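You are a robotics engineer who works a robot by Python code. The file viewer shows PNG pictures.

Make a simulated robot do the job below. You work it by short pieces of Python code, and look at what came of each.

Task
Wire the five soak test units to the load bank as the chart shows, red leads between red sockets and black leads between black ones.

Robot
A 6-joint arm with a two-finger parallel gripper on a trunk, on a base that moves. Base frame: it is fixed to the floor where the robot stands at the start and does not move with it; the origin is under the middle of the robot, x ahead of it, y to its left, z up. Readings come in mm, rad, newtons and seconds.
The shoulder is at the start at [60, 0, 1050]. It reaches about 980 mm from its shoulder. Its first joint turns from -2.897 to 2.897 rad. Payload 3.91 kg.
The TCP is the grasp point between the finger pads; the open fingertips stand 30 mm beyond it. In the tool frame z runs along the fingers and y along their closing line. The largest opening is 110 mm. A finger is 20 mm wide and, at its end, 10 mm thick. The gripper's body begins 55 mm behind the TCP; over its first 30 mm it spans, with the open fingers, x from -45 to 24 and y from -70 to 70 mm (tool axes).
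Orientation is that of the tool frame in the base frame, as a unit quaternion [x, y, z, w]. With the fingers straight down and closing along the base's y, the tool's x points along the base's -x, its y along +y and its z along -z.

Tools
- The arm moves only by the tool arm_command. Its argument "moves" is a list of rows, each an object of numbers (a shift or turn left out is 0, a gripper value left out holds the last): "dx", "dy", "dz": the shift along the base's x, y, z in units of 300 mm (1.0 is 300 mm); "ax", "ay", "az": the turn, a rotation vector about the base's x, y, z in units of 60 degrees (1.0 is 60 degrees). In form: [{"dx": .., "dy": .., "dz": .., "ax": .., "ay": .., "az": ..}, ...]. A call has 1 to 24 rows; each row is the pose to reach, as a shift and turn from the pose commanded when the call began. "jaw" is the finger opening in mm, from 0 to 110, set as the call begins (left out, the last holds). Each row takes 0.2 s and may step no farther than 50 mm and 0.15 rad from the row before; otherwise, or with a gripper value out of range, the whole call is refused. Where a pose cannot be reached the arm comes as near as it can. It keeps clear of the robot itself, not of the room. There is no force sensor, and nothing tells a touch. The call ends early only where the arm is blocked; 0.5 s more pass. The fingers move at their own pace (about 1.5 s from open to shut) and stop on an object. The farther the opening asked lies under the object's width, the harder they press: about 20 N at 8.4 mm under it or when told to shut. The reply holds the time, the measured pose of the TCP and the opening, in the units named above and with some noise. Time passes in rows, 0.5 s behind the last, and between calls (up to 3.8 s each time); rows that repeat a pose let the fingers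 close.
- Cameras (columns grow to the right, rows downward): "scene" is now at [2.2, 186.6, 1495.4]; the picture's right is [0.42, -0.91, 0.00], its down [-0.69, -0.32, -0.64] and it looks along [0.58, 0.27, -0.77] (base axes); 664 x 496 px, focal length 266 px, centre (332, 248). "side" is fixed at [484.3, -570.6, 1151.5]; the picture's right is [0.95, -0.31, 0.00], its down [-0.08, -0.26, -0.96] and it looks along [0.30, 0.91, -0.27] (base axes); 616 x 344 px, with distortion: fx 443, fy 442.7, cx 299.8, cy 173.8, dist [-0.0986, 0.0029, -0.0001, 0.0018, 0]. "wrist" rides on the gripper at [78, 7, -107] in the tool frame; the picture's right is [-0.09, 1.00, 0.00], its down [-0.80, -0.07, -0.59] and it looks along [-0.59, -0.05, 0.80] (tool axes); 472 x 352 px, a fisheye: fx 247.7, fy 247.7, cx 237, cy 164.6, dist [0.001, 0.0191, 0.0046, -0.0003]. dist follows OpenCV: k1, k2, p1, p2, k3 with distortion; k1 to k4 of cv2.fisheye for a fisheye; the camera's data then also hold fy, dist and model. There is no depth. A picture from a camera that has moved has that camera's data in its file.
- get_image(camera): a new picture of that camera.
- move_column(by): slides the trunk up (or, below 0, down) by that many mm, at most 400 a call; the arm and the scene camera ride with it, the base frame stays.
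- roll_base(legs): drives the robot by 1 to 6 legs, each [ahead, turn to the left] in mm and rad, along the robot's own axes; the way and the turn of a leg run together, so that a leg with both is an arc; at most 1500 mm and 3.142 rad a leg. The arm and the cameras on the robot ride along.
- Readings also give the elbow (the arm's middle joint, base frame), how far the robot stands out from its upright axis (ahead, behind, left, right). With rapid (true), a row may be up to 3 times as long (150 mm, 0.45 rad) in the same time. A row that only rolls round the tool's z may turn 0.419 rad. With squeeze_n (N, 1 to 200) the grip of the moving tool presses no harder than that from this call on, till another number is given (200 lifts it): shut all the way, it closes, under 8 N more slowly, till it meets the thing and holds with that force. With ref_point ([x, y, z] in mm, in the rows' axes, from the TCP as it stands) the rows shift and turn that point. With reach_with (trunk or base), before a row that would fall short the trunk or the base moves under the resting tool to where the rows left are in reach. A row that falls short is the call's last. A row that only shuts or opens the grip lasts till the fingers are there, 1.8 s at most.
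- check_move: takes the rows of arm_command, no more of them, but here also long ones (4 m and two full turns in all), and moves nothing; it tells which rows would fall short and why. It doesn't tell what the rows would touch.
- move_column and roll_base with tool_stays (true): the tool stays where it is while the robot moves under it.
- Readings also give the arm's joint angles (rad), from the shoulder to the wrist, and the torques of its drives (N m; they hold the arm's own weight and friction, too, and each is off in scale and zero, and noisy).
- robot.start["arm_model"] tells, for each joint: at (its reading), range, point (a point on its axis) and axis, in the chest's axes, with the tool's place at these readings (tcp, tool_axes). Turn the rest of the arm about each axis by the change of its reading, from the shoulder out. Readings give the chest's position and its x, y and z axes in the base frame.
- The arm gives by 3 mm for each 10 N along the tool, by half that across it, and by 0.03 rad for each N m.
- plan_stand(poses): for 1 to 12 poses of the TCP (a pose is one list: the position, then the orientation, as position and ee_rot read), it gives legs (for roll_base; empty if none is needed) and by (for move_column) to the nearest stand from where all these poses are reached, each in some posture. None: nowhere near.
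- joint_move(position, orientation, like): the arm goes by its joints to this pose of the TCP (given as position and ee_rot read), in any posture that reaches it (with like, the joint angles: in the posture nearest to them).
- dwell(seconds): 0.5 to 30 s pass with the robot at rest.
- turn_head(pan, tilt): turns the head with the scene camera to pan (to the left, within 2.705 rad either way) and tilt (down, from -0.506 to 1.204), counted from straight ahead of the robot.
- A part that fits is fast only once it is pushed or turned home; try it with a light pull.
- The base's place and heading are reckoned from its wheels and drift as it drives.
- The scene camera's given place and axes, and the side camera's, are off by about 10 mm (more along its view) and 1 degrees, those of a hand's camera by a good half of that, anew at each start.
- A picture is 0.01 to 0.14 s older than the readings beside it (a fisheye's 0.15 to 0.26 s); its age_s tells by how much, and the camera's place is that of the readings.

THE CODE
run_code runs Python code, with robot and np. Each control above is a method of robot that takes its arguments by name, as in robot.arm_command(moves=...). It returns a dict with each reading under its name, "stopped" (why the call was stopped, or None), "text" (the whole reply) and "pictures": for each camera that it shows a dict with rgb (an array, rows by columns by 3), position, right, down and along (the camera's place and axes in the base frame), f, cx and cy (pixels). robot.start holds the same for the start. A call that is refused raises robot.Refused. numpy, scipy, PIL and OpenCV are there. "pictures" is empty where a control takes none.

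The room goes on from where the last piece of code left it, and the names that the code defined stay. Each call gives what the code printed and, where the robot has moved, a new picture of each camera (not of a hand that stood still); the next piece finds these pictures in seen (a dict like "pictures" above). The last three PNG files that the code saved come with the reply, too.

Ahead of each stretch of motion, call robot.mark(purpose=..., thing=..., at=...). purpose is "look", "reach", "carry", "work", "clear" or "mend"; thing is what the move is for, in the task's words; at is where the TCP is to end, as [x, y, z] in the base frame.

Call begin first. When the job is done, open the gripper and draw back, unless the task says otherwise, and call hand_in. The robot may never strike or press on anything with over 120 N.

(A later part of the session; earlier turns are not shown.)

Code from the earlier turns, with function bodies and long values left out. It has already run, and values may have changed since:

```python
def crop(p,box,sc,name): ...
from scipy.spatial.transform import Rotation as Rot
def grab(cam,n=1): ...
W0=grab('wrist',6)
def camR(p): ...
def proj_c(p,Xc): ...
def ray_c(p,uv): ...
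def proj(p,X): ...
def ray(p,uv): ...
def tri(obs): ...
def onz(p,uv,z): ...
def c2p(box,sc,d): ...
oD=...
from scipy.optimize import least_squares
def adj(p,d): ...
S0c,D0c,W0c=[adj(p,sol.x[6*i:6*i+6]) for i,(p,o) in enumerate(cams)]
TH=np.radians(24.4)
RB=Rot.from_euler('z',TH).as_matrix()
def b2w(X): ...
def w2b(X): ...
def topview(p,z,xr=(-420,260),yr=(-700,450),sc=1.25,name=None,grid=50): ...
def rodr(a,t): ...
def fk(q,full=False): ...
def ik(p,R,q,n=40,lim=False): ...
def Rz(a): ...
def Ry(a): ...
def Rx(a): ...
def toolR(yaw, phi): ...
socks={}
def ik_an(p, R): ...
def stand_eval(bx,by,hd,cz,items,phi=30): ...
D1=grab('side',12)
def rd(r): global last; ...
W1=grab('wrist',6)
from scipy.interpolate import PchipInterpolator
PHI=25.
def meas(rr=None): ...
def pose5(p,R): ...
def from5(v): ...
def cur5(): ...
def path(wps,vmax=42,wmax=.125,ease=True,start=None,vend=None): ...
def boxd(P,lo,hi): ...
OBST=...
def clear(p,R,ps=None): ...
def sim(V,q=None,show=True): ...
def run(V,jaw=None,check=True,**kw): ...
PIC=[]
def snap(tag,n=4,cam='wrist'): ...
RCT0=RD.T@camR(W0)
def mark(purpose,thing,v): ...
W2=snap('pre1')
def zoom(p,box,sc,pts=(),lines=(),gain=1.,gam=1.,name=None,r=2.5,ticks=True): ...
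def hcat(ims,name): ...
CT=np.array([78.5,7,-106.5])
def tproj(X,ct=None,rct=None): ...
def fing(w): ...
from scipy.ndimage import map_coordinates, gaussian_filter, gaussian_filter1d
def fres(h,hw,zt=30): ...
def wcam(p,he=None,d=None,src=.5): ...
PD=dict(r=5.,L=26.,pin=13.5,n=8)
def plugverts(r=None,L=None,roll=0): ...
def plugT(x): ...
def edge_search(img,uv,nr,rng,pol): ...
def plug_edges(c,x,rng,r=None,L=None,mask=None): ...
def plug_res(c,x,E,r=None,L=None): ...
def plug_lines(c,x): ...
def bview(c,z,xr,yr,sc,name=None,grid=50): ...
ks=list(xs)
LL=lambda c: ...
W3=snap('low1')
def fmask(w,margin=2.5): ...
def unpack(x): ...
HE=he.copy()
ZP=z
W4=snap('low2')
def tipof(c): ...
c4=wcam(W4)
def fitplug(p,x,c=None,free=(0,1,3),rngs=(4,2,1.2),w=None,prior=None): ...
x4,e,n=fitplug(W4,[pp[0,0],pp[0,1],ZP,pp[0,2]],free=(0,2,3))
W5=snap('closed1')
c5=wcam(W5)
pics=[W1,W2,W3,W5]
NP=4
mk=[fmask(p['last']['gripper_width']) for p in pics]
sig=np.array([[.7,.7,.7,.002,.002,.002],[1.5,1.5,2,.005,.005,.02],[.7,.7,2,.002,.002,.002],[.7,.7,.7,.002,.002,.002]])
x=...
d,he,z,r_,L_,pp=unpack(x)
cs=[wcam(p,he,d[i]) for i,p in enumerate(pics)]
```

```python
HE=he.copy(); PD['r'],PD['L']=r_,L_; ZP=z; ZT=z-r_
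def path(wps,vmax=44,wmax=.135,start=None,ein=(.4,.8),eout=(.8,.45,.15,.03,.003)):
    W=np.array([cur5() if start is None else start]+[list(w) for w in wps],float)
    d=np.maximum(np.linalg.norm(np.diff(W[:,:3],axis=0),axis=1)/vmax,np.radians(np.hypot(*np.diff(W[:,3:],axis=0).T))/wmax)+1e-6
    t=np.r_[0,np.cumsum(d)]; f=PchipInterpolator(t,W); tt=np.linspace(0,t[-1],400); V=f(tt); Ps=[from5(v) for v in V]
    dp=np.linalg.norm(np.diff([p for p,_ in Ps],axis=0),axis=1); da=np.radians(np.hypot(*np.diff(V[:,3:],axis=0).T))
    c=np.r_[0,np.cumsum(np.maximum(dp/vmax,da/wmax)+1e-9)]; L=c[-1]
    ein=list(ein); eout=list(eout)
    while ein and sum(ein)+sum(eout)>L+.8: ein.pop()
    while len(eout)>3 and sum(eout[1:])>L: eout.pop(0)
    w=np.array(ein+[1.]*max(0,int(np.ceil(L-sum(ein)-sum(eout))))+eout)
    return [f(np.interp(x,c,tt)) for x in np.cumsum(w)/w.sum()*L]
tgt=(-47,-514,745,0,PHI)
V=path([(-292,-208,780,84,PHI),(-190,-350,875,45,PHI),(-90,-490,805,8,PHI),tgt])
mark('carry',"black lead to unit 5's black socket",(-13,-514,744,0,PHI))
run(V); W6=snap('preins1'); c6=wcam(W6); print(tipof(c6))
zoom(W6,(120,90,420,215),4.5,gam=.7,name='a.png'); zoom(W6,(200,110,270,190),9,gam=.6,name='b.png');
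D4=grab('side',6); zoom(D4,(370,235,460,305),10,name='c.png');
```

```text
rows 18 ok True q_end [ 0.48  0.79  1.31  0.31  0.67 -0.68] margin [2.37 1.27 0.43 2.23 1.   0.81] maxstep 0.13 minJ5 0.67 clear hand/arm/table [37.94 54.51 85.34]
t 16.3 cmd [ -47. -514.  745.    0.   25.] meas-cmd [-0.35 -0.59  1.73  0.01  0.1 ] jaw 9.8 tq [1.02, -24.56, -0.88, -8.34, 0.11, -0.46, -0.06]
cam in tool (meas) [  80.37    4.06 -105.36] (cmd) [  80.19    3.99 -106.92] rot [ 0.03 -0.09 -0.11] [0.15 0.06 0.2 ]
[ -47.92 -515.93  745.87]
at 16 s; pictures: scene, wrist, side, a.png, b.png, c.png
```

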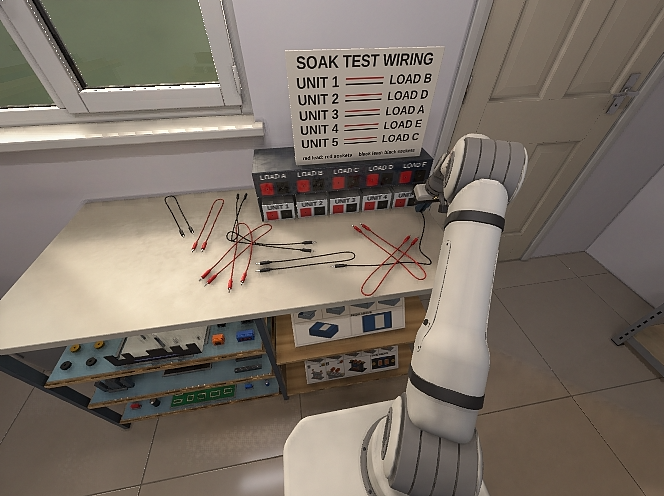

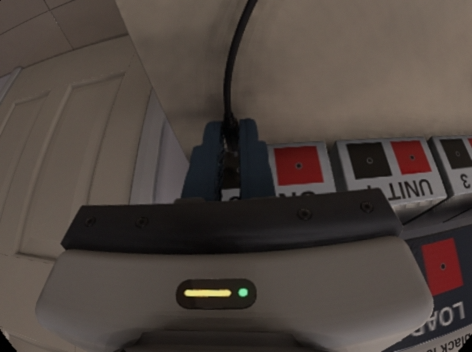

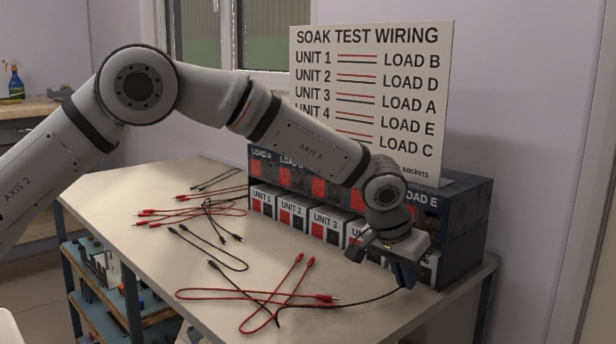

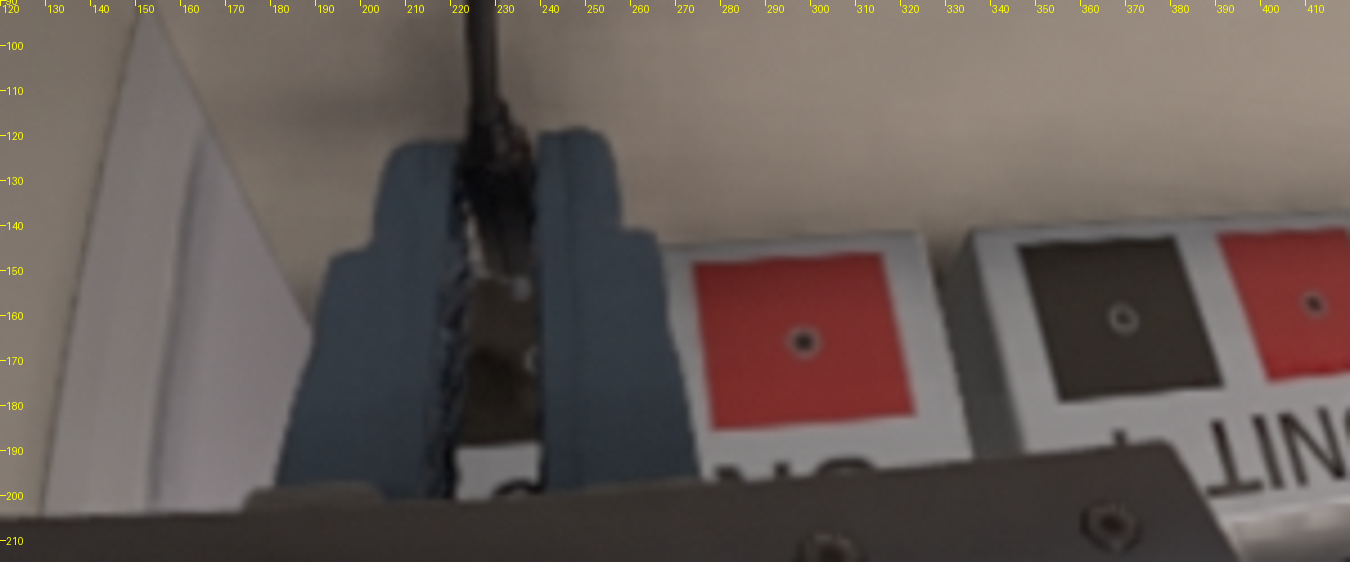

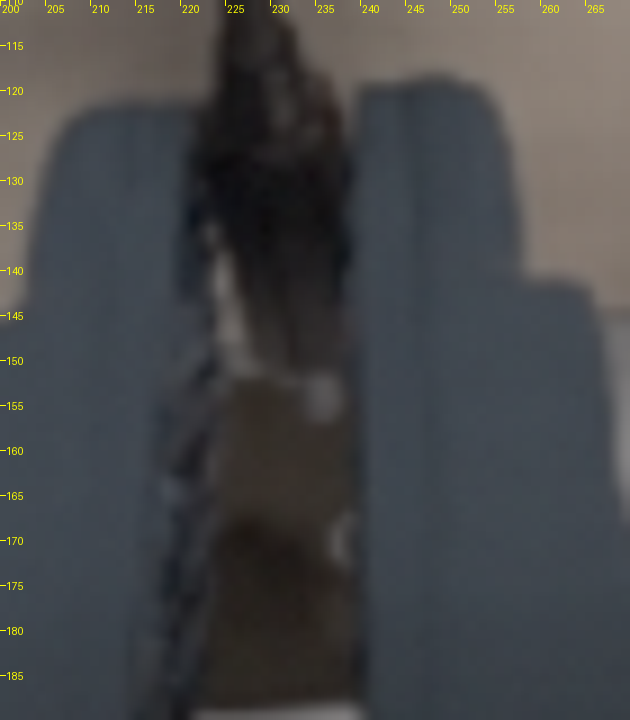

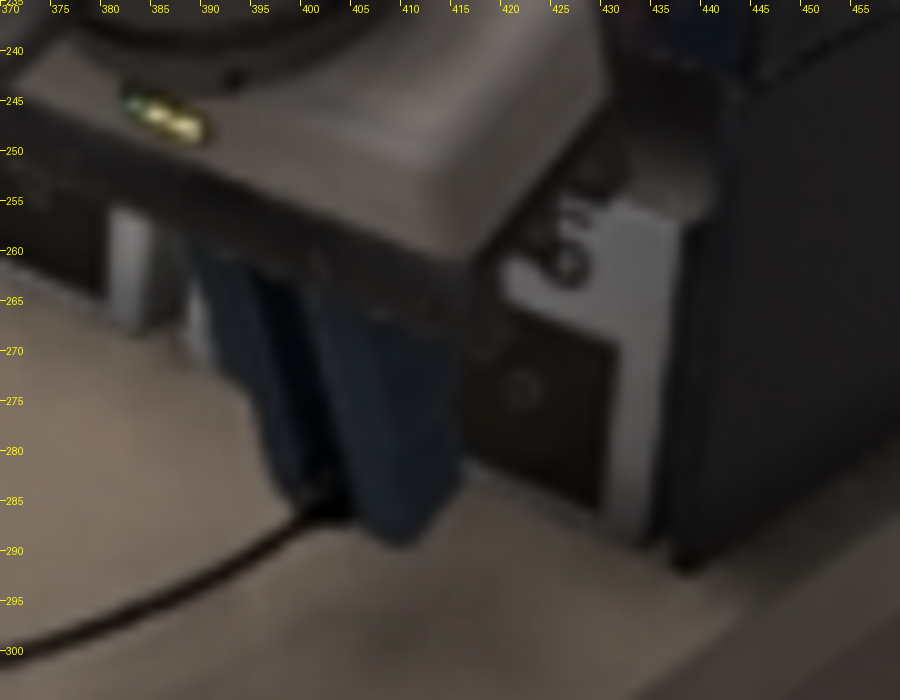

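```python
PG=dict(pitch=116.5,rk=48.5,zl=744.,dz=105.2,sl=39.,su=44.,xu=0.,yu=0.)
def sock(k,g=None):
    g=g or PG
    if k[0]=='U': return np.array([0,-(int(k[1])-1)*g['pitch']-(k[2]=='k')*g['rk'],g['zl']])
    return np.array([g['xu'],g['yu']-'ABCDE'.index(k[0])*g['pitch']-(k[1]=='k')*g['rk'],g['zl']+g['dz']])
SK=[f'U{i}{c}' for i in range(1,6) for c in 'rk']+[a+'r' for a in 'ABCDE']
def sq_pts(k,ab,g=None):
    g=g or PG; return sock(k,g)+np.c_[np.zeros(len(ab)),ab]*(g['sl'] if k[0]=='U' else g['su'])/2
_t=np.linspace(-.8,.8,13); _o=np.ones(13)
AB=np.r_[np.c_[_t,_o],np.c_[_t,-_o],np.c_[_o,_t],np.c_[-_o,_t]]; ABt=np.r_[np.c_[_o,0*_o],np.c_[_o,0*_o],np.c_[0*_o,_o],np.c_[0*_o,_o]]
def panel_edges(c,rng,mk,g=None,maxd=420):
    out={}; im=c['f32']
    for k in SK:
        if np.linalg.norm(sock(k,g)-c['position'])>maxd: continue
        uv=proj(c,sq_pts(k,AB,g)); d=proj(c,sq_pts(k,AB+.02*ABt,g))-uv; n=np.c_[d[:,1],-d[:,0]]; n/=np.linalg.norm(n,axis=1,keepdims=True)
        n*=np.sign(((uv-proj(c,sock(k,g)))*n).sum(1))[:,None]; m=mk(uv)&mk(uv+n*2)&mk(uv-n*2)
        if m.sum()<4: continue
        ab,uv,n=AB[m],uv[m],n[m]
        off,gr=edge_search(im[...,1] if k[0]=='U' else im[...,0],uv,n,rng,1 if k[0]=='U' else -1)
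        e=uv+n*off[:,None]; sm=lambda P:np.array([map_coordinates(im[...,ch],[P[:,1]-.5,P[:,0]-.5],order=1,mode='nearest') for ch in range(3)]).T
        ci,co=sm(e-n*2),sm(e+n*2); red=lambda c_:c_[:,0]/(c_[:,1]+1)
        good=(gr>5)&((red(ci)>1.7) if k[-1]=='r' else (red(ci)<1.6))&(red(co)<1.5)
        if good.sum()>=4: out[k]=(ab[good],e[good],n[good])
    return out
def panel_res(c,E,g=None): return np.concatenate([((proj(c,sq_pts(k,ab,g))-e)*n).sum(1) for k,(ab,e,n) in E.items()])
def ring(c,k,r=3.,g=None):
    a=np.linspace(0,2*np.pi,25); return proj(c,sock(k,g)+np.c_[0*a,r*np.cos(a),r*np.sin(a)])
def panel_lines(c,g=None):
    L=[]
    for k in SK+[a+'k' for a in 'ABCDE']:
        if np.linalg.norm(sock(k,g)-c['position'])<450:
            L.append(ring(c,k,4,g)); L.append(proj(c,sq_pts(k,np.array([[1,1],[1,0],[1,-1],[0,-1],[-1,-1],[-1,0],[-1,1],[0,1],[1,1]]),g)))
    return L
# coarse start from hole centres
ho={'U5r':(298.6,165.9),'U4k':(369.6,160.7),'U4r':(411.8,157.3),'U5k':(239.6,170),'Dr':(442.5,266.5)}
so=least_squares(lambda d:np.r_[np.concatenate([(proj(wcam(W6,None,d),sock(k))[0]-u)/.5 for k,u in ho.items()]),d[:3]/6,d[3:]/[.003,.003,.01]],np.zeros(6)); d6=so.x
print(d6*[1,1,1,57.3,57.3,57.3],so.fun[:10]*.5)
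gk=['rk','dz','sl','su']; x=np.r_[d6,[PG[k] for k in gk]]; mk6=fmask(9.8)
for rng in (4,2,1.2):
    g=dict(PG,**dict(zip(gk,x[6:]))); E=panel_edges(wcam(W6,None,x[:6]),rng,mk6,g)
    so=least_squares(lambda x:np.r_[panel_res(wcam(W6,None,x[:6]),E,dict(PG,**dict(zip(gk,x[6:]))))/.3,x[:3]/6,x[3:6]/[.003,.003,.01],(x[6:]-[PG[k] for k in gk])/2],x,loss='soft_l1'); x=so.x
g=dict(PG,**dict(zip(gk,x[6:]))); c6=wcam(W6,None,x[:6]); print(x[:6]*[1,1,1,57.3,57.3,57.3],g,{k:len(v[0]) for k,v in E.items()},np.std(panel_res(c6,E,g)),tipof(c6))
zoom(W6,(200,120,472,310),5,lines=panel_lines(c6,g),gam=.7,name='a.png');
```

```text
[-7.06 -0.59 -0.25  0.24  0.03 -0.29] [-0.85 -0.18  0.11 -0.22 -0.13 -0.01  0.93 -0.33  0.    0.75]
[-15.62  -1.64   5.32  -0.54   0.26  -1.67] {'pitch': 116.5, 'rk': np.float64(49.34257931209353), 'zl': 744.0, 'dz': np.float64(107.62197982558455), 'sl': np.float64(37.17794724799286), 'su': np.float64(43.873857164271385), 'xu': 0.0, 'yu': 0.0} {'U3k': 42, 'U4r': 52, 'U4k': 52, 'U5r': 38, 'Dr': 32} 0.3825823498656884 [ -63.68 -518.2   751.13]
at 16 s; pictures: a.png
```

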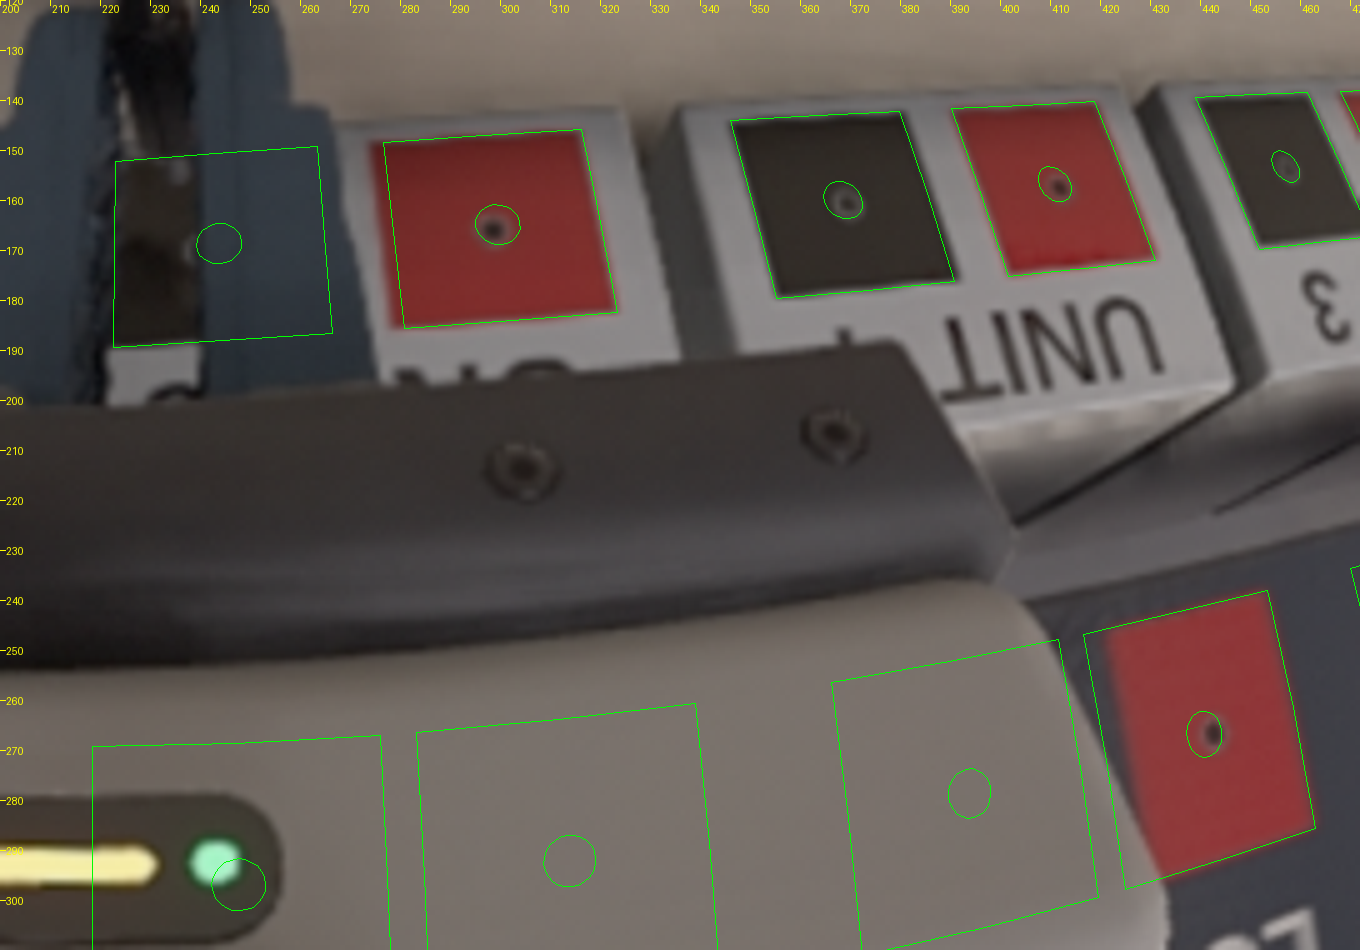

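```python
PG.update(wl=39.,hl=39.,wu=39.,hu=44.,rku=48.5); PG.pop('sl'); PG.pop('su')
def sock(k,g=None):
    g=g or PG
    if k[0]=='U': return np.array([0,-(int(k[1])-1)*g['pitch']-(k[2]=='k')*g['rk'],g['zl']])
    return np.array([g['xu'],g['yu']-'ABCDE'.index(k[0])*g['pitch']-(k[1]=='k')*g['rk'],g['zl']+g['dz']])
def sq_pts(k,ab,g=None):
    g=g or PG; return sock(k,g)+np.c_[np.zeros(len(ab)),np.array(ab)*([g['wl'],g['hl']] if k[0]=='U' else [g['wu'],g['hu']])/2]
CO=np.array([[-1,-1],[1,-1],[1,1],[-1,1]])
co={'U5r':[(274,148.4),(316.4,145.8),(323.4,182.4),(278.2,185.6)],'U4k':[(346,144.2),(380,142.2),(391,176.2),(355.2,179.6)],'U4r':[(390.2,141.6),(419,140.2),(431.2,172),(401.6,175.2)],'Dr':[(421.2,245.8),(453.6,238),(463.2,285.6)]}
c6=wcam(W6)
def onx(c,uv,x=0):
    d=ray(c,uv); return c['position']+d*((x-c['position'][0])/d[:,0])[:,None]
for xx in (0,7):
    print('plane x',xx)
    for k in ho: print(k,onx(c6,ho[k],xx)[0,1:], onx(c6,co[k],xx)[:,1:].ravel() if k in co else '')
gk=['rk','dz','wl','hl','wu','hu']
def res(x):
    g=dict(PG,**dict(zip(gk,x[6:]))); c=wcam(W6,None,x[:6])
    return np.r_[np.concatenate([(proj(c,sock(k,g))[0]-u)/.3 for k,u in ho.items()]+[((proj(c,sq_pts(k,CO[:len(u)],g))-u)/.3).ravel() for k,u in co.items()]),x[:3]/8,x[3:6]/[.005,.005,.015]]
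so=least_squares(res,np.r_[np.zeros(6),[PG[k] for k in gk]]); print(so.x[:6]*[1,1,1,57.3,57.3,57.3],so.x[6:],so.fun[:-6]*.3)
```

```text
plane x 0
U5r [-465.98  747.84] [-484.42  729.78 -447.34  729.58 -447.83  764.03 -484.5   763.94]
U4k [-401.16  747.39] [-419.5   729.49 -383.97  729.02 -384.18  763.76 -419.73  763.88]
U4r [-353.84  746.88] [-372.3   728.83 -336.16  728.5  -336.51  763.6  -372.58  763.79]
U5k [-514.11  748.19] 
Dr [-353.38  847.89] [-371.46  826.91 -333.51  827.19 -333.91  868.8 ]
plane x 7
U5r [-464.45  744.2 ] [-483.62  725.43 -445.07  725.22 -445.58  761.03 -483.69  760.94]
U4k [-397.07  743.73] [-416.13  725.12 -379.19  724.63 -379.41  760.75 -416.36  760.88]
U4r [-347.88  743.2 ] [-367.06  724.44 -329.49  724.1  -329.86  760.59 -367.35  760.78]
U5k [-514.47  744.57] 
Dr [-347.4   848.21] [-366.19  826.4  -326.74  826.69 -327.15  869.95]
[-6.5  -1.73  0.08  0.47  0.14  0.11] [ 49.64 105.57  37.72  35.81  39.14  43.49] [-0.25 -0.73 -0.77 -0.66 -0.31 -0.49  0.18 -0.77  0.39 -0.02  0.05  0.27 -0.77  0.26  0.12  0.26  0.56  0.66 -0.52  0.14  0.29  0.29  0.71 -0.05  0.06  0.18
  0.15  0.39  0.25  0.43  0.56 -0.23  0.53 -0.15 -0.44  0.42 -0.73 -0.2   0.01 -0.03]
at 16 s; pictures: none, as the robot has not moved
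```

```python
RING=dict(a=1.8,b=3.0,sig=.75)
def ringfit(c,X,uv0=None,mk=None,rng=3.,par=None,fit=False):
    par=dict(par or RING); u0=proj(c,X)[0]; A=np.c_[proj(c,X+[0,1,0])[0]-u0,proj(c,X+[0,0,1])[0]-u0]; Ai=np.linalg.inv(A)
    u0=u0 if uv0 is None else np.array(uv0,float); hw=int(np.ceil(np.abs(A).sum(1).max()*5+rng))+1; i0,j0=int(u0[1])-hw,int(u0[0])-hw; n=2*hw+1
    if i0<0 or j0<0 or i0+n>c['f32'].shape[0] or j0+n>c['f32'].shape[1]: return None
    I=c['f32'][i0:i0+n,j0:j0+n]; ss=3; t=(np.arange(n*ss)+.5)/ss; U,Vv=np.meshgrid(j0+t,i0+t); PU,PV=U[1::ss,1::ss],Vv[1::ss,1::ss]
    ok=np.ones((n,n),bool) if mk is None else mk(np.dstack([PU,PV]))
    rad=lambda u,U,Vv:np.hypot(Ai[0,0]*(U-u[0])+Ai[0,1]*(Vv-u[1]),Ai[1,0]*(U-u[0])+Ai[1,1]*(Vv-u[1]))
    ok&=rad(u0,PU,PV)<6+rng/np.abs(A).max()
    if ok.sum()<25: return None
    def rr(u,a,b,sg,full=False):
        r=rad(u,U,Vv); B=[gaussian_filter(np.clip((q-r)/.3+.5,0,1),sg*ss)[1::ss,1::ss][ok] for q in(a,b)]
        M=np.c_[np.ones(ok.sum()),B[0],B[1],PU[ok]-u0[0],PV[ok]-u0[1]]; co_=np.linalg.lstsq(M,I[ok],rcond=None)[0]
        e=(M@co_-I[ok]).ravel(); return (e,co_) if full else e
    best=None
    for du in np.arange(-rng,rng+.1,1.):
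        for dv in np.arange(-rng,rng+.1,1.):
            e,co_=rr(u0+[du,dv],par['a'],par['b'],par['sig'],True); sc=(e**2).sum()*(1 if co_[2,1]>0 and co_[1,1]<0 else 10)
            if best is None or sc<best[0]: best=(sc,u0+[du,dv])
    if fit:
        so=least_squares(lambda x:rr(x[:2],*x[2:]),np.r_[best[1],par['a'],par['b'],par['sig']],diff_step=None,x_scale=.3); return so.x,np.std(so.fun)
    so=least_squares(lambda x:rr(x,par['a'],par['b'],par['sig']),best[1],loss='soft_l1',f_scale=4); e,co_=rr(so.x,par['a'],par['b'],par['sig'],True)
    return so.x,np.std(e),co_[2,1]
c6=wcam(W6,None,np.r_[-6.5,-1.7,0,0,0,0])
for k in ('U5r','U4k','U4r','Dr'): print(k,ringfit(c6,sock(k),ho[k],rng=1,fit=True))
print('U5k',ringfit(c6,sock('U5k'),ho['U5k'],mk=fmask(9.8,0.5),rng=1))
hcat([zoom(W2,(0,140,75,290),5,lines=panel_lines(wcam(W2,None,np.r_[-6.5,-1.7,0,0,0,0])),gam=.7),zoom(W5,(0,160,75,320),5,lines=panel_lines(wcam(W5,None,np.r_[-6.5,-1.7,0,0,0,0])),gam=.7),zoom(W6,(285,152,312,180),16,gam=.7)],'a.png')
```

```text
U5r (array([298.65, 166.13,   1.79,   3.43,   0.77]), np.float64(1.1160282296814774))
U4k (array([369.65, 160.94,   1.54,   3.3 ,   0.62]), np.float64(1.48626042044347))
U4r (array([412.03, 157.68,   1.57,   3.6 ,   0.77]), np.float64(1.183465508449629))
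Dr (array([442.85, 266.74,   1.91,   3.53,   0.61]), np.float64(1.3891296146784031))
U5k (array([240.74, 170.19]), np.float64(1.3256578589063268), np.float64(108.29985537732193))
at 16 s; pictures: a.png
```

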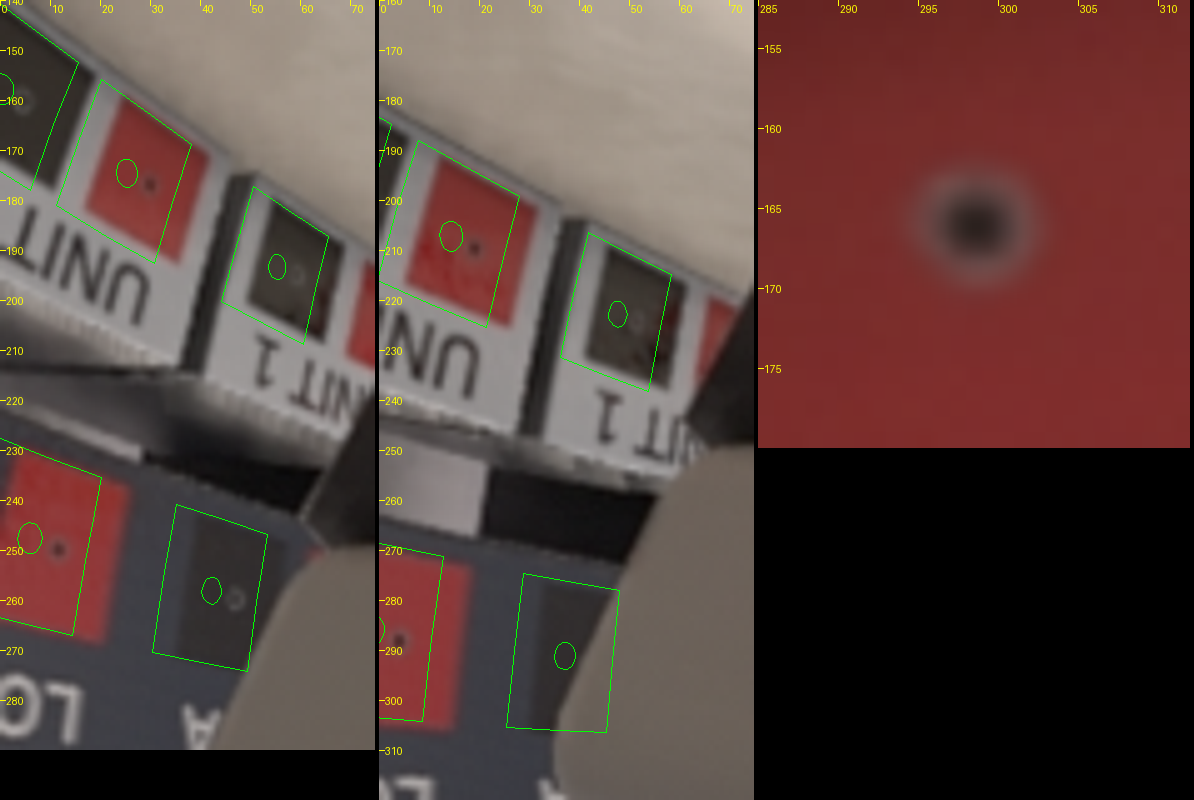

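```python
RING.update(a=1.75,b=3.45,sig=.7)
def rf(p,c,k,uv,mk=None):
    r=ringfit(c,sock(k),uv,mk=mk,rng=1); 
    return np.array(uv,float) if r is None or np.linalg.norm(r[0]-uv)>1.5 else r[0]
HO={}
HO['W6']={k:rf(W6,c6,k,u,fmask(9.8,.5)) for k,u in dict(ho,U3k=(457.4,153.6)).items()}
HO['W2']={k:rf(W2,wcam(W2),k,u) for k,u in dict(U2r=(29.9,177),U1k=(59.2,194.6),Br=(11.7,249.8),Ak=(47.1,259.6)).items()}
HO['W5']={k:rf(W5,wcam(W5),k,u) for k,u in dict(U2r=(19.1,209.5),U1k=(51.4,223.8),Br=(4.2,288)).items()}
def tob(c):
    q=dict(c); q['position']=w2b(c['position'])
    for k in('right','down','along'): q[k]=RB.T@c[k]
    return q
DB=tob(D0c); DB['f32']=D1['f32']; DB['rgb']=D1['rgb']
HO['D']={k:rf(D1,DB,k,u) for k,u in oD.items() if k in socks}
print({n:{k:v.round(2).tolist() for k,v in h.items()} for n,h in HO.items()})
pics=[W1,W2,W3,W5,W6]; pn=['W1','W2','W3','W5','W6']; NP=5; mk=[fmask(p['last']['gripper_width']) for p in pics]
sig=np.array([[.8,.8,.8,.002,.002,.002],[1.2,1.2,1.5,.003,.003,.01],[.8,.8,1.5,.002,.002,.002],[.8,.8,.8,.002,.002,.002],[.8,.8,.8,.002,.002,.002]])
gk=['pitch','rk','dz','zl','xu','yu']
def unpack(x):
    o=6*NP; return x[:o].reshape(NP,6),x[o:o+6],x[o+6:o+12],x[o+12:o+15],dict(PG,**dict(zip(gk,x[o+15:o+21]))),x[o+21],x[o+22],x[o+23],x[o+24:].reshape(-1,3)
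def psock(k,pan,g): return Rz(pan[2])@sock(k,g)+[pan[0],pan[1],0]
x=np.r_[np.zeros(6*NP),HE,np.zeros(6),[5,5,0],[117,49.5,105.5,744,0,0],ZP,PD['r'],PD['L'],pp.ravel()]
for rng in (3,2,1.5,1.2):
    d,he,dD,pan,g,z,r_,L_,pp=unpack(x); cs=[wcam(p,he,d[i]) for i,p in enumerate(pics)]+[adj(DB,dD)]
    EE={(i,j):plug_edges(cs[i],[pp[j,0],pp[j,1],z,pp[j,2]],rng,r_,L_,mk[i] if i<5 else None) for i in (0,1,2,3,5) for j in range(4) if (i,j)!=(3,0) and (i<5 or rng<2.5)}
    def res(x,show=False):
        d,he,dD,pan,g,z,r_,L_,pp=unpack(x); cs=[wcam(p,he,d[i]) for i,p in enumerate(pics)]+[adj(DB,dD)]
        r=[plug_res(cs[i],[pp[j,0],pp[j,1],z,pp[j,2]],E,r_,L_)/(.5 if i<5 else .8) for (i,j),E in EE.items()]
        for n,h in HO.items():
            e=proj(cs[(pn+['D']).index(n)],np.array([psock(k,pan,g) for k in h]))-np.array(list(h.values())); r.append(e.ravel()/(.12 if n=='W6' else .25))
            if show: print(n,list(h),e.T)
        return np.concatenate(r+[(d/sig).ravel(),(fres(he,9.4)/.4).ravel(),he[:3]/4,he[3:]/.008,dD/[12,12,12,.015,.015,.015],[g['xu']/1,g['yu']/1]])
    so=least_squares(res,x,loss='soft_l1',x_scale='jac'); x=so.x
res(x,True); d,he,dD,pan,g,z,r_,L_,pp=unpack(x); sd=np.sqrt(np.diag(np.linalg.inv(so.jac.T@so.jac)))
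print(d*[1,1,1,57.3,57.3,57.3],'he',he*[1,1,1,57.3,57.3,57.3],'side',dD*[1,1,1,57.3,57.3,57.3],'pan',pan*[1,1,57.3],{k:round(g[k],2) for k in gk},z,r_,L_,sep='\n'); print(sd[6*NP:6*NP+24])
cs=[wcam(p,he,d[i]) for i,p in enumerate(pics)]; print('grasp tip',tipof(cs[3]),pp[0],'now',tipof(cs[4]),'hole',psock('U5k',pan,g))
```

```text
{'W6': {'U5r': [298.65, 166.12], 'U4k': [369.65, 160.93], 'U4r': [412.04, 157.68], 'U5k': [239.6, 170.0], 'Dr': [442.85, 266.74], 'U3k': [457.77, 154.11]}, 'W2': {'U2r': [30.06, 176.98], 'U1k': [59.73, 195.11], 'Br': [11.71, 249.92], 'Ak': [47.24, 259.89]}, 'W5': {'U2r': [19.16, 209.76], 'U1k': [51.78, 224.48], 'Br': [4.2, 288.0]}, 'D': {'Ar': [255.67, 167.0], 'Br': [284.63, 176.74], 'Bk': [297.84, 181.59], 'Cr': [318.32, 187.51], 'Ck': [334.18, 192.94], 'Dr': [357.95, 200.38], 'Dk': [377.79, 207.11], 'Er': [405.02, 215.4], 'Ek': [427.5, 222.95], 'U1r': [256.5, 205.33], 'U1k': [267.67, 210.17], 'U2r': [284.5, 216.83], 'U2k': [298.0, 222.33], 'U3r': [317.09, 230.34], 'U3k': [332.52, 236.93], 'U4r': [355.4, 246.25], 'U4k': [373.69, 253.99], 'U5r': [400.6, 265.05], 'U5k': [422.39, 274.03]}}
W6 ['U5r', 'U4k', 'U4r', 'U5k', 'Dr', 'U3k'] [[-0.09 -0.18  0.29  0.11 -0.01  0.02]
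 [-0.08 -0.01  0.    0.05  0.01  0.02]]
W2 ['U2r', 'U1k', 'Br', 'Ak'] [[-0.09 -0.12 -0.05  0.02]
 [ 0.14  0.07 -0.02 -0.2 ]]
W5 ['U2r', 'U1k', 'Br'] [[ 0.    0.03 -0.01]
 [-0.08  0.05 -0.01]]
D ['Ar', 'Br', 'Bk', 'Cr', 'Ck', 'Dr', 'Dk', 'Er', 'Ek', 'U1r', 'U1k', 'U2r', 'U2k', 'U3r', 'U3k', 'U4r', 'U4k', 'U5r', 'U5k'] [[ 0.01 -0.13  0.34 -0.17  0.06 -0.14 -0.91 -0.07  0.24 -0.17  0.14 -0.04 -0.23  0.06  0.18  0.04  0.07  0.04 -0.02]
 [ 0.54  0.09 -0.36  0.14 -0.12  0.01 -0.6   0.1  -0.15 -0.41 -0.4  -0.06  0.03  0.14  0.04  0.19  0.05  0.12  0.08]]
[[-0.87  0.03  0.25  0.02  0.03 -0.05]
 [ 0.31  0.06 -0.24  0.03 -0.13 -0.24]
 [ 0.35 -0.   -0.08  0.05 -0.16 -0.09]
 [ 0.54 -0.56  0.   -0.03  0.04 -0.  ]
 [-0.35  0.54 -0.17  0.13  0.02  0.18]]
he
[-0.85  2.97 -3.57 -0.03  0.18 -0.06]
side
[ 8.82 -2.78 -6.97 -0.08 -0.51 -0.09]
pan
[ 6.28 12.84  0.33]
{'pitch': np.float64(118.94), 'rk': np.float64(50.66), 'dz': np.float64(106.48), 'zl': np.float64(743.3), 'xu': np.float64(-0.29), 'yu': np.float64(-0.27)}
724.5839481940814
4.744061508001985
27.05405840535747
[0.37 0.54 0.41 0.   0.   0.   3.75 2.57 3.09 0.   0.   0.   1.92 2.2  0.   0.6  0.3  0.54 0.88 0.6  0.52 0.8  0.03 0.27]
grasp tip [-296.92 -191.23  724.33] [-296.06 -176.45   88.48] now [ -48.28 -515.3   745.69] hole [   9.29 -513.6   743.3 ]
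at 16 s; pictures: none, as the robot has not moved
```

```python
HE=he.copy(); PD['r'],PD['L']=r_,L_; ZP=z; ZT=z-r_; PG.update(g)
def tow(c):
    q=dict(c); q['position']=b2w(c['position'])
    for k in('right','down','along'): q[k]=RB@c[k]
    return q
DWc=tow(adj(DB,dD)); pl_w={k:b2w([pp[j,0],pp[j,1],z]) for j,k in enumerate(ks)}
OB=b2w([pan[0],pan[1],0]); TH+=pan[2]; RB=Rz(TH); DB=tob(DWc)
OBST[0]=([0,-566,700],[190,38,912]); OBST[1]=([26,-530,900],[34,-98,1210])
ALLS=[f'U{i}{c}' for i in range(1,6) for c in 'rk']+[a+c for a in 'ABCDE' for c in 'rk']
USED=set()
def locate(p,d0=None,rng=3,show=True,skip=(),maxd=330,first=None):
    d=np.zeros(6) if d0 is None else np.array(d0,float); mk=fmask(p['last']['gripper_width'],1.)
    for it in range(2):
        c=wcam(p,None,d); h={}
        for k in ALLS:
            if k in USED or k in skip or np.linalg.norm(sock(k)-c['position'])>maxd: continue
            if mk(ring(c,k,3.5)).mean()<.95: continue
            r=ringfit(c,sock(k),mk=mk,rng=rng if it==0 else 1)
            if r is not None and r[2]>12 and r[1]<.09*r[2]+1: h[k]=r[0]
        if not h: print('no rings'); return c,d,h
        X=np.array([sock(k) for k in h]); U=np.array(list(h.values()))
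        so=least_squares(lambda d:np.r_[(proj(wcam(p,None,d),X)-U).ravel()/.13,(d-DPRI)/[1.2,1.2,1.2,.003,.003,.003]],d,loss='soft_l1',x_scale='jac'); d=so.x
    c=wcam(p,None,d); p['holes']=h; p['d']=d
    if show: print('d',d*[1,1,1,57.3,57.3,57.3],'tip',tool5(c),{k:(proj(c,sock(k))[0]-u).round(2).tolist() for k,u in h.items()})
    return c,d,h
DPRI=np.zeros(6)
def tool5(c):
    t,R=c['tool']; return pose5(b2w(t),RB@R)
RL=toolR(0,PHI)   # tool axes in the lean frame (ahead, left, up), origin at the fingertip centre
def lean_cam():
    q={k:W0[k] for k in('f','fy','cx','cy','dist','model')}; q['position']=RL@(CT+HE[:3]-[0,0,30]); q['right'],q['down'],q['along']=(RL@RCT0@Rot.from_rotvec(HE[3:6]).as_matrix()).T; return q
def lean2b(c,X): return tipof(c)+np.asarray(X)@RL@c['tool'][1].T
c6,d6,_=locate(W6)
LC=lean_cam(); print(LC['position'],onz(LC,(235.7,154.3),.25),onz(LC,(234.6,154.5),.25),proj(LC,[[27,0,.25],[14.8,0,5],[-12.2,0,5]]))
pin=onx(LC,(235.7,154.3),27.)[0]; print('pin in hand',pin,'pin now',lean2b(c6,pin),'hole',sock('U5k'),'cmd',cur5())
```

```text
d [-0.56  0.47 -0.15  0.13  0.02  0.15] tip [ -57.79 -527.89  745.71   -0.16   25.1 ] {'U3k': [0.03, 0.02], 'U4r': [0.3, 0.01], 'U4k': [-0.16, 0.04], 'U5r': [-0.01, -0.02], 'Dr': [-0.01, -0.05]}
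[-129.57    9.97   94.13] [[26.63  0.5   0.25]] [[26.8  -0.33  0.25]] [[235.07 154.6 ]
 [233.82 151.48]
 [229.86 127.88]]
pin in hand [27.    0.48  0.03] pin now [ -30.79 -527.49  745.78] hole [   0.   -526.44  743.3 ] cmd [ -56.29 -526.53  745.     -0.33   25.  ]
at 16 s; pictures: none, as the robot has not moved
```

```python
def shift(d,dyaw=0): v=cur5(); v[:3]+=d; v[3]+=dyaw; return v
dd=sock('U5k')+[-4,0,0]-lean2b(c6,pin)
run(path([shift(dd,.15)],vmax=15)); W7=snap('near1'); c7,d7,_=locate(W7)
print('pin-hole',lean2b(c7,pin)-sock('U5k'))
hcat([zoom(W7,(212,135,258,180),12,gam=.6),zoom(W7,(212,135,258,180),12,gam=.6,lines=[ring(c7,'U5k',3.45),ring(c7,'U5k',1.75)],pts=[proj(LC,pin)])],'a.png')
```

```text
rows 6 ok True q_end [ 0.46  0.85  1.19  0.28  0.72 -0.63] margin [2.38 1.21 1.16 2.55 1.29 2.32] maxstep 0.05 minJ5 0.67 clear hand/arm/table [20.36 37.01 89.57]
t 17.9 cmd [ -29.5  -525.48  742.52   -0.18   25.  ] meas-cmd [-1.47 -1.06  1.62 -0.01  0.11] jaw 9.8 tq [0.61, -25.66, -0.43, -8.93, 0.07, -0.53, -0.03]
cam in tool (meas) [  78.09    6.24 -105.33] (cmd) [  79.02    5.61 -107.23] rot [ 0.05  0.07 -0.11] [0.19 0.2  0.11]
d [-0.81  0.03 -0.11  0.06  0.01  0.1 ] tip [ -31.32 -526.93  743.64   -0.15   25.13] {'U4r': [0.12, 0.01], 'U4k': [-0.19, -0.01], 'U5r': [0.03, -0.0]}
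pin-hole [-4.32 -0.09  0.43]
at 18 s; pictures: scene, wrist, side, a.png
```

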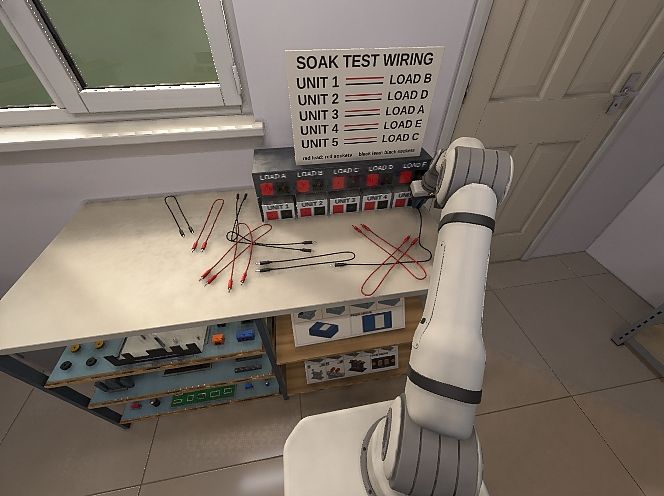

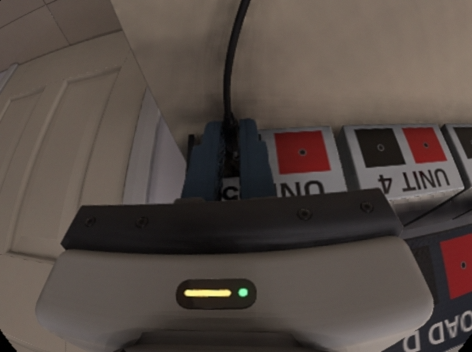

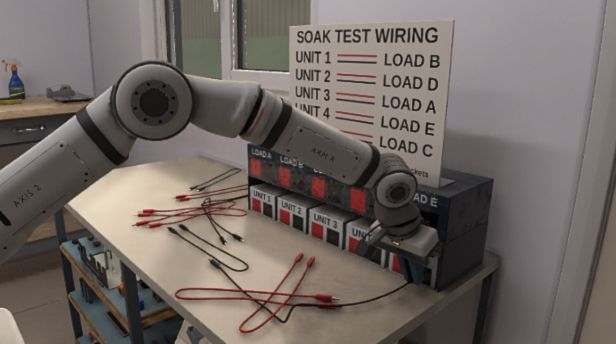

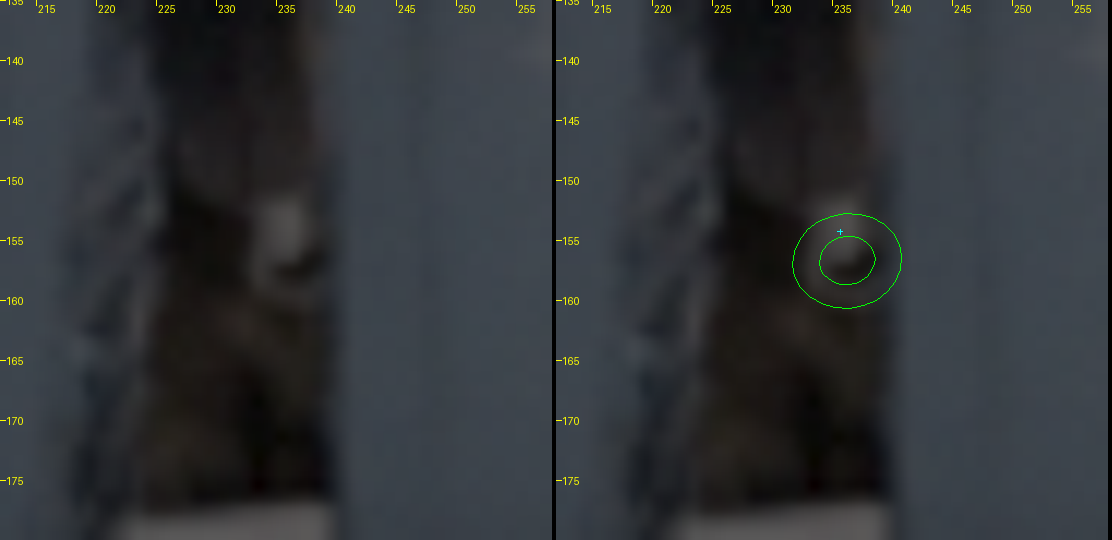

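```python
mark('work',"black plug into unit 5's black socket",shift([17,0,0]))
run(path([shift([9.5,0.1,-.3])],vmax=6)); W8=snap('half1'); c8,d8,_=locate(W8,skip=['U5k'])
print('pin-hole',lean2b(c8,pin)-sock('U5k'))
hcat([zoom(W7,(212,108,258,175),10,gam=.5),zoom(W8,(212,108,258,175),10,gam=.5,lines=[ring(c8,'U5k',3.45)],pts=[proj(LC,pin)])],'a.png')
```

```text
rows 6 ok True q_end [ 0.45  0.87  1.15  0.27  0.74 -0.61] margin [2.4  1.18 1.11 2.58 1.27 2.37] maxstep 0.02 minJ5 0.72 clear hand/arm/table [10.86 27.51 89.27]
t 19.3 cmd [ -20.   -525.38  742.22   -0.18   25.  ] meas-cmd [-3.9   0.53  1.66  0.16 -0.17] jaw 9.8 tq [-0.29, -24.93, -0.73, -9.54, 0.25, -1.34, 0.01]
cam in tool (meas) [  78.08    4.59 -106.2 ] (cmd) [  80.52    4.75 -109.59] rot [ 0.01  0.04 -0.07] [-0.17 -0.09  0.02]
d [ 0.1  -0.16  0.84  0.05 -0.01  0.07] tip [ -23.54 -526.21  744.68    0.02   24.84] {'U4r': [0.1, -0.0], 'U4k': [-0.15, 0.0], 'U5r': [0.03, 0.01]}
pin-hole [3.46 0.72 1.33]
at 19 s; pictures: scene, wrist, side, a.png
```

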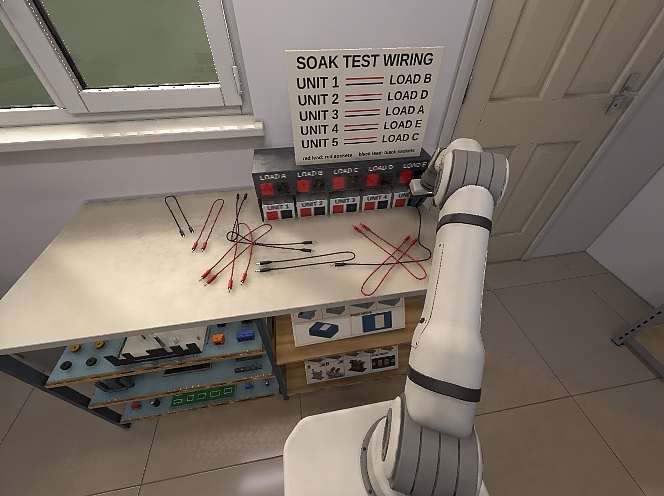

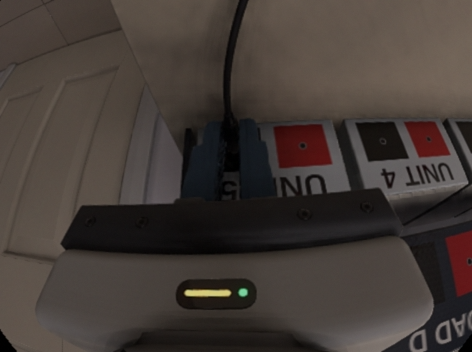

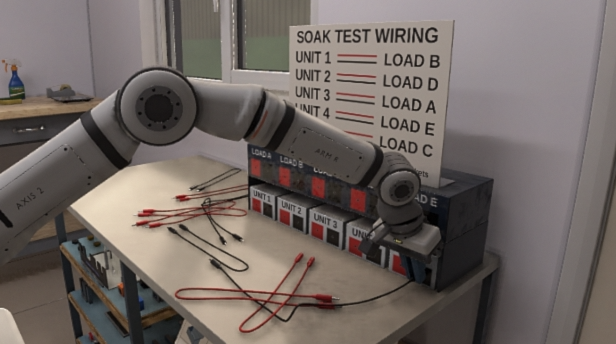

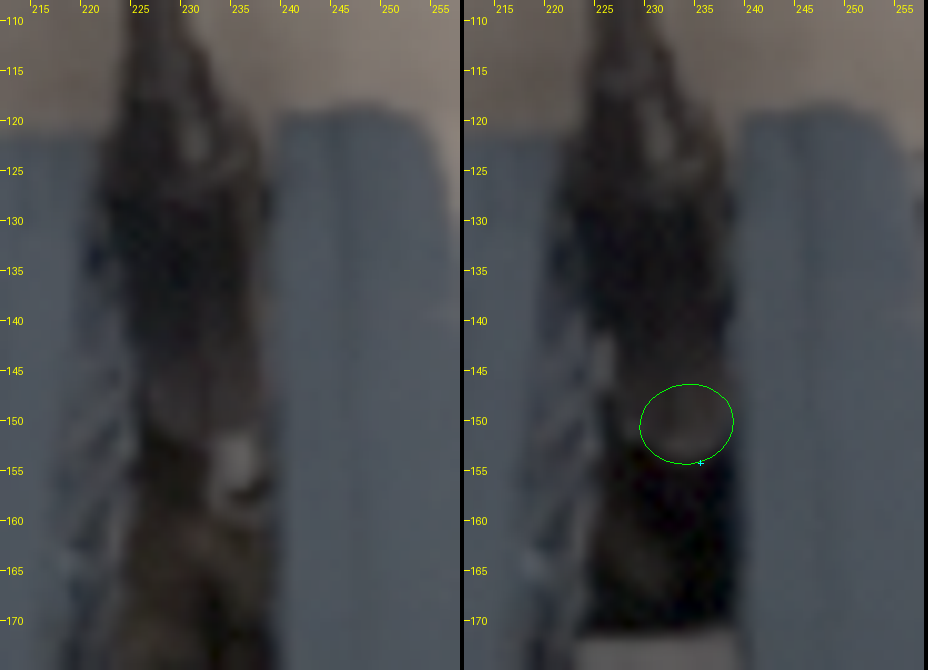

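```python
run(path([shift([11,0,-.5])],vmax=6)); W9=snap('home1'); c9,d9,_=locate(W9,skip=['U5k'])
print('face-hole',lean2b(c9,[14.8,.3,.1])-sock('U5k'))
hcat([zoom(W8,(212,108,258,175),10,gam=.5),zoom(W9,(212,108,258,175),10,gam=.5,lines=[ring(c9,'U5k',4.75)])],'a.png')
```

```text
rows 7 ok True q_end [ 0.44  0.91  1.09  0.26  0.76 -0.59] margin [2.41 1.15 1.05 2.59 1.24 2.39] maxstep 0.02 minJ5 0.74 clear hand/arm/table [ 0.   16.51 88.77]
t 20.8 cmd [  -9.   -525.38  741.72   -0.18   25.  ] meas-cmd [-8.9  -1.54  2.18  0.29 -0.97] jaw 9.8 tq [-1.81, -26.27, -0.65, -12.85, 1.06, -4.12, -0.01]
cam in tool (meas) [  78.07    6.29 -105.31] (cmd) [  82.93    3.86 -112.37] rot [ 0.01 -0.01 -0.09] [-0.98 -0.27 -0.03]
d [ 0.14  0.82  1.07  0.09 -0.01  0.06] tip [ -17.32 -526.36  744.52    0.15   24.05] {'U4r': [0.1, -0.0], 'U4k': [-0.16, 0.01], 'U5r': [0.04, -0.0]}
face-hole [-2.52  0.42  1.08]
at 21 s; pictures: scene, wrist, side, a.png
```

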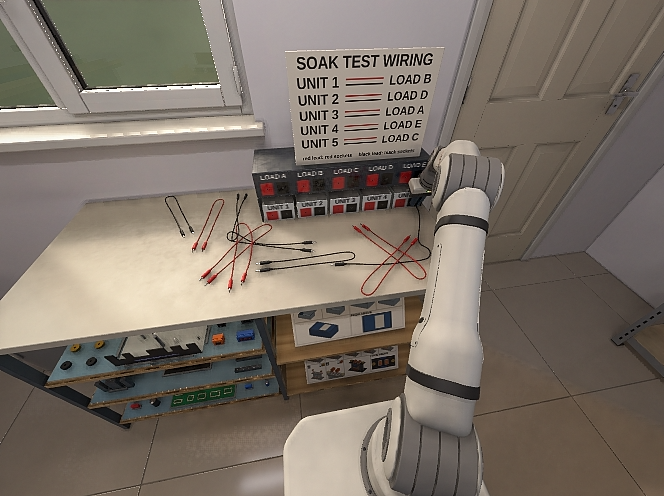

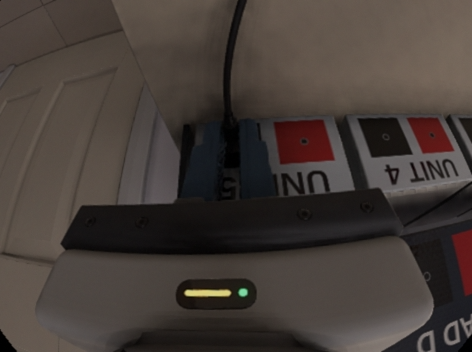

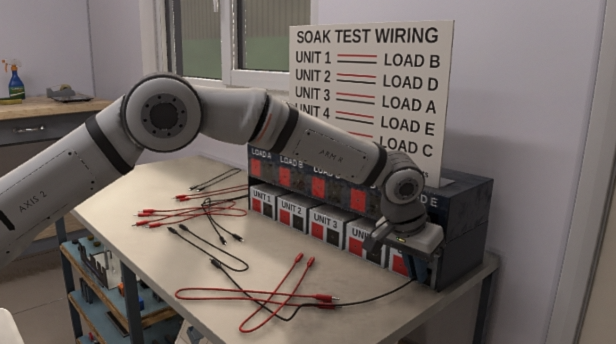

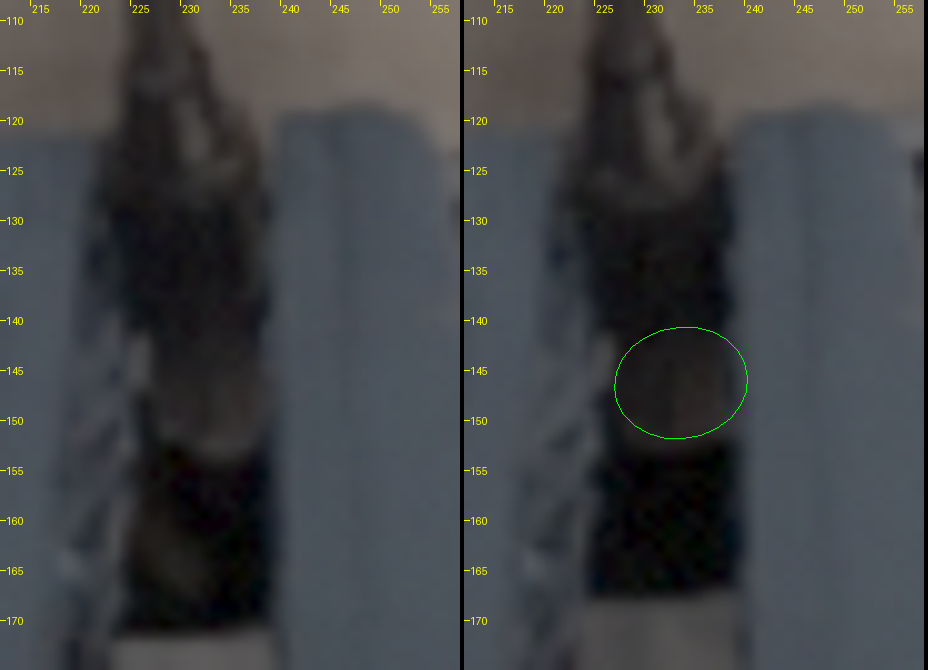

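```python
v=cur5(); v[0]=-18.0; v[2]=743.2
run(path([v],vmax=6)); W10=snap('pull1'); c10,d10,_=locate(W10,skip=['U5k'])
print('face-hole',lean2b(c10,[14.8,.3,.1])-sock('U5k'))
hcat([zoom(W9,(212,108,258,175),8,gam=.5),zoom(W10,(212,108,258,175),8,gam=.5,lines=[ring(c10,'U5k',4.75)])],'a.png')
```

```text
rows 6 ok True q_end [ 0.45  0.89  1.13  0.27  0.75 -0.61] margin [2.41 1.15 1.05 2.59 1.22 2.4 ] maxstep 0.02 minJ5 0.75 clear hand/arm/table [ 1.82 18.47 89.09]
t 22.1 cmd [ -18.   -525.38  743.2    -0.18   25.  ] meas-cmd [ 1.4  -0.83  0.32  0.15  0.05] jaw 9.8 tq [3.25, -26.57, -0.86, -8.07, -0.39, -0.13, -0.03]
cam in tool (meas) [  79.4     7.29 -105.77] (cmd) [  78.12    6.2  -105.4 ] rot [-0.    0.03 -0.06] [ 0.04 -0.08  0.06]
d [-0.3  -0.11  0.85  0.06 -0.    0.1 ] tip [ -17.15 -526.15  743.85    0.05   25.05] {'U4r': [0.1, 0.0], 'U4k': [-0.13, -0.01], 'U5r': [0.02, 0.01]}
face-hole [-2.35  0.6   0.67]
at 22 s; pictures: scene, wrist, side, a.png
```

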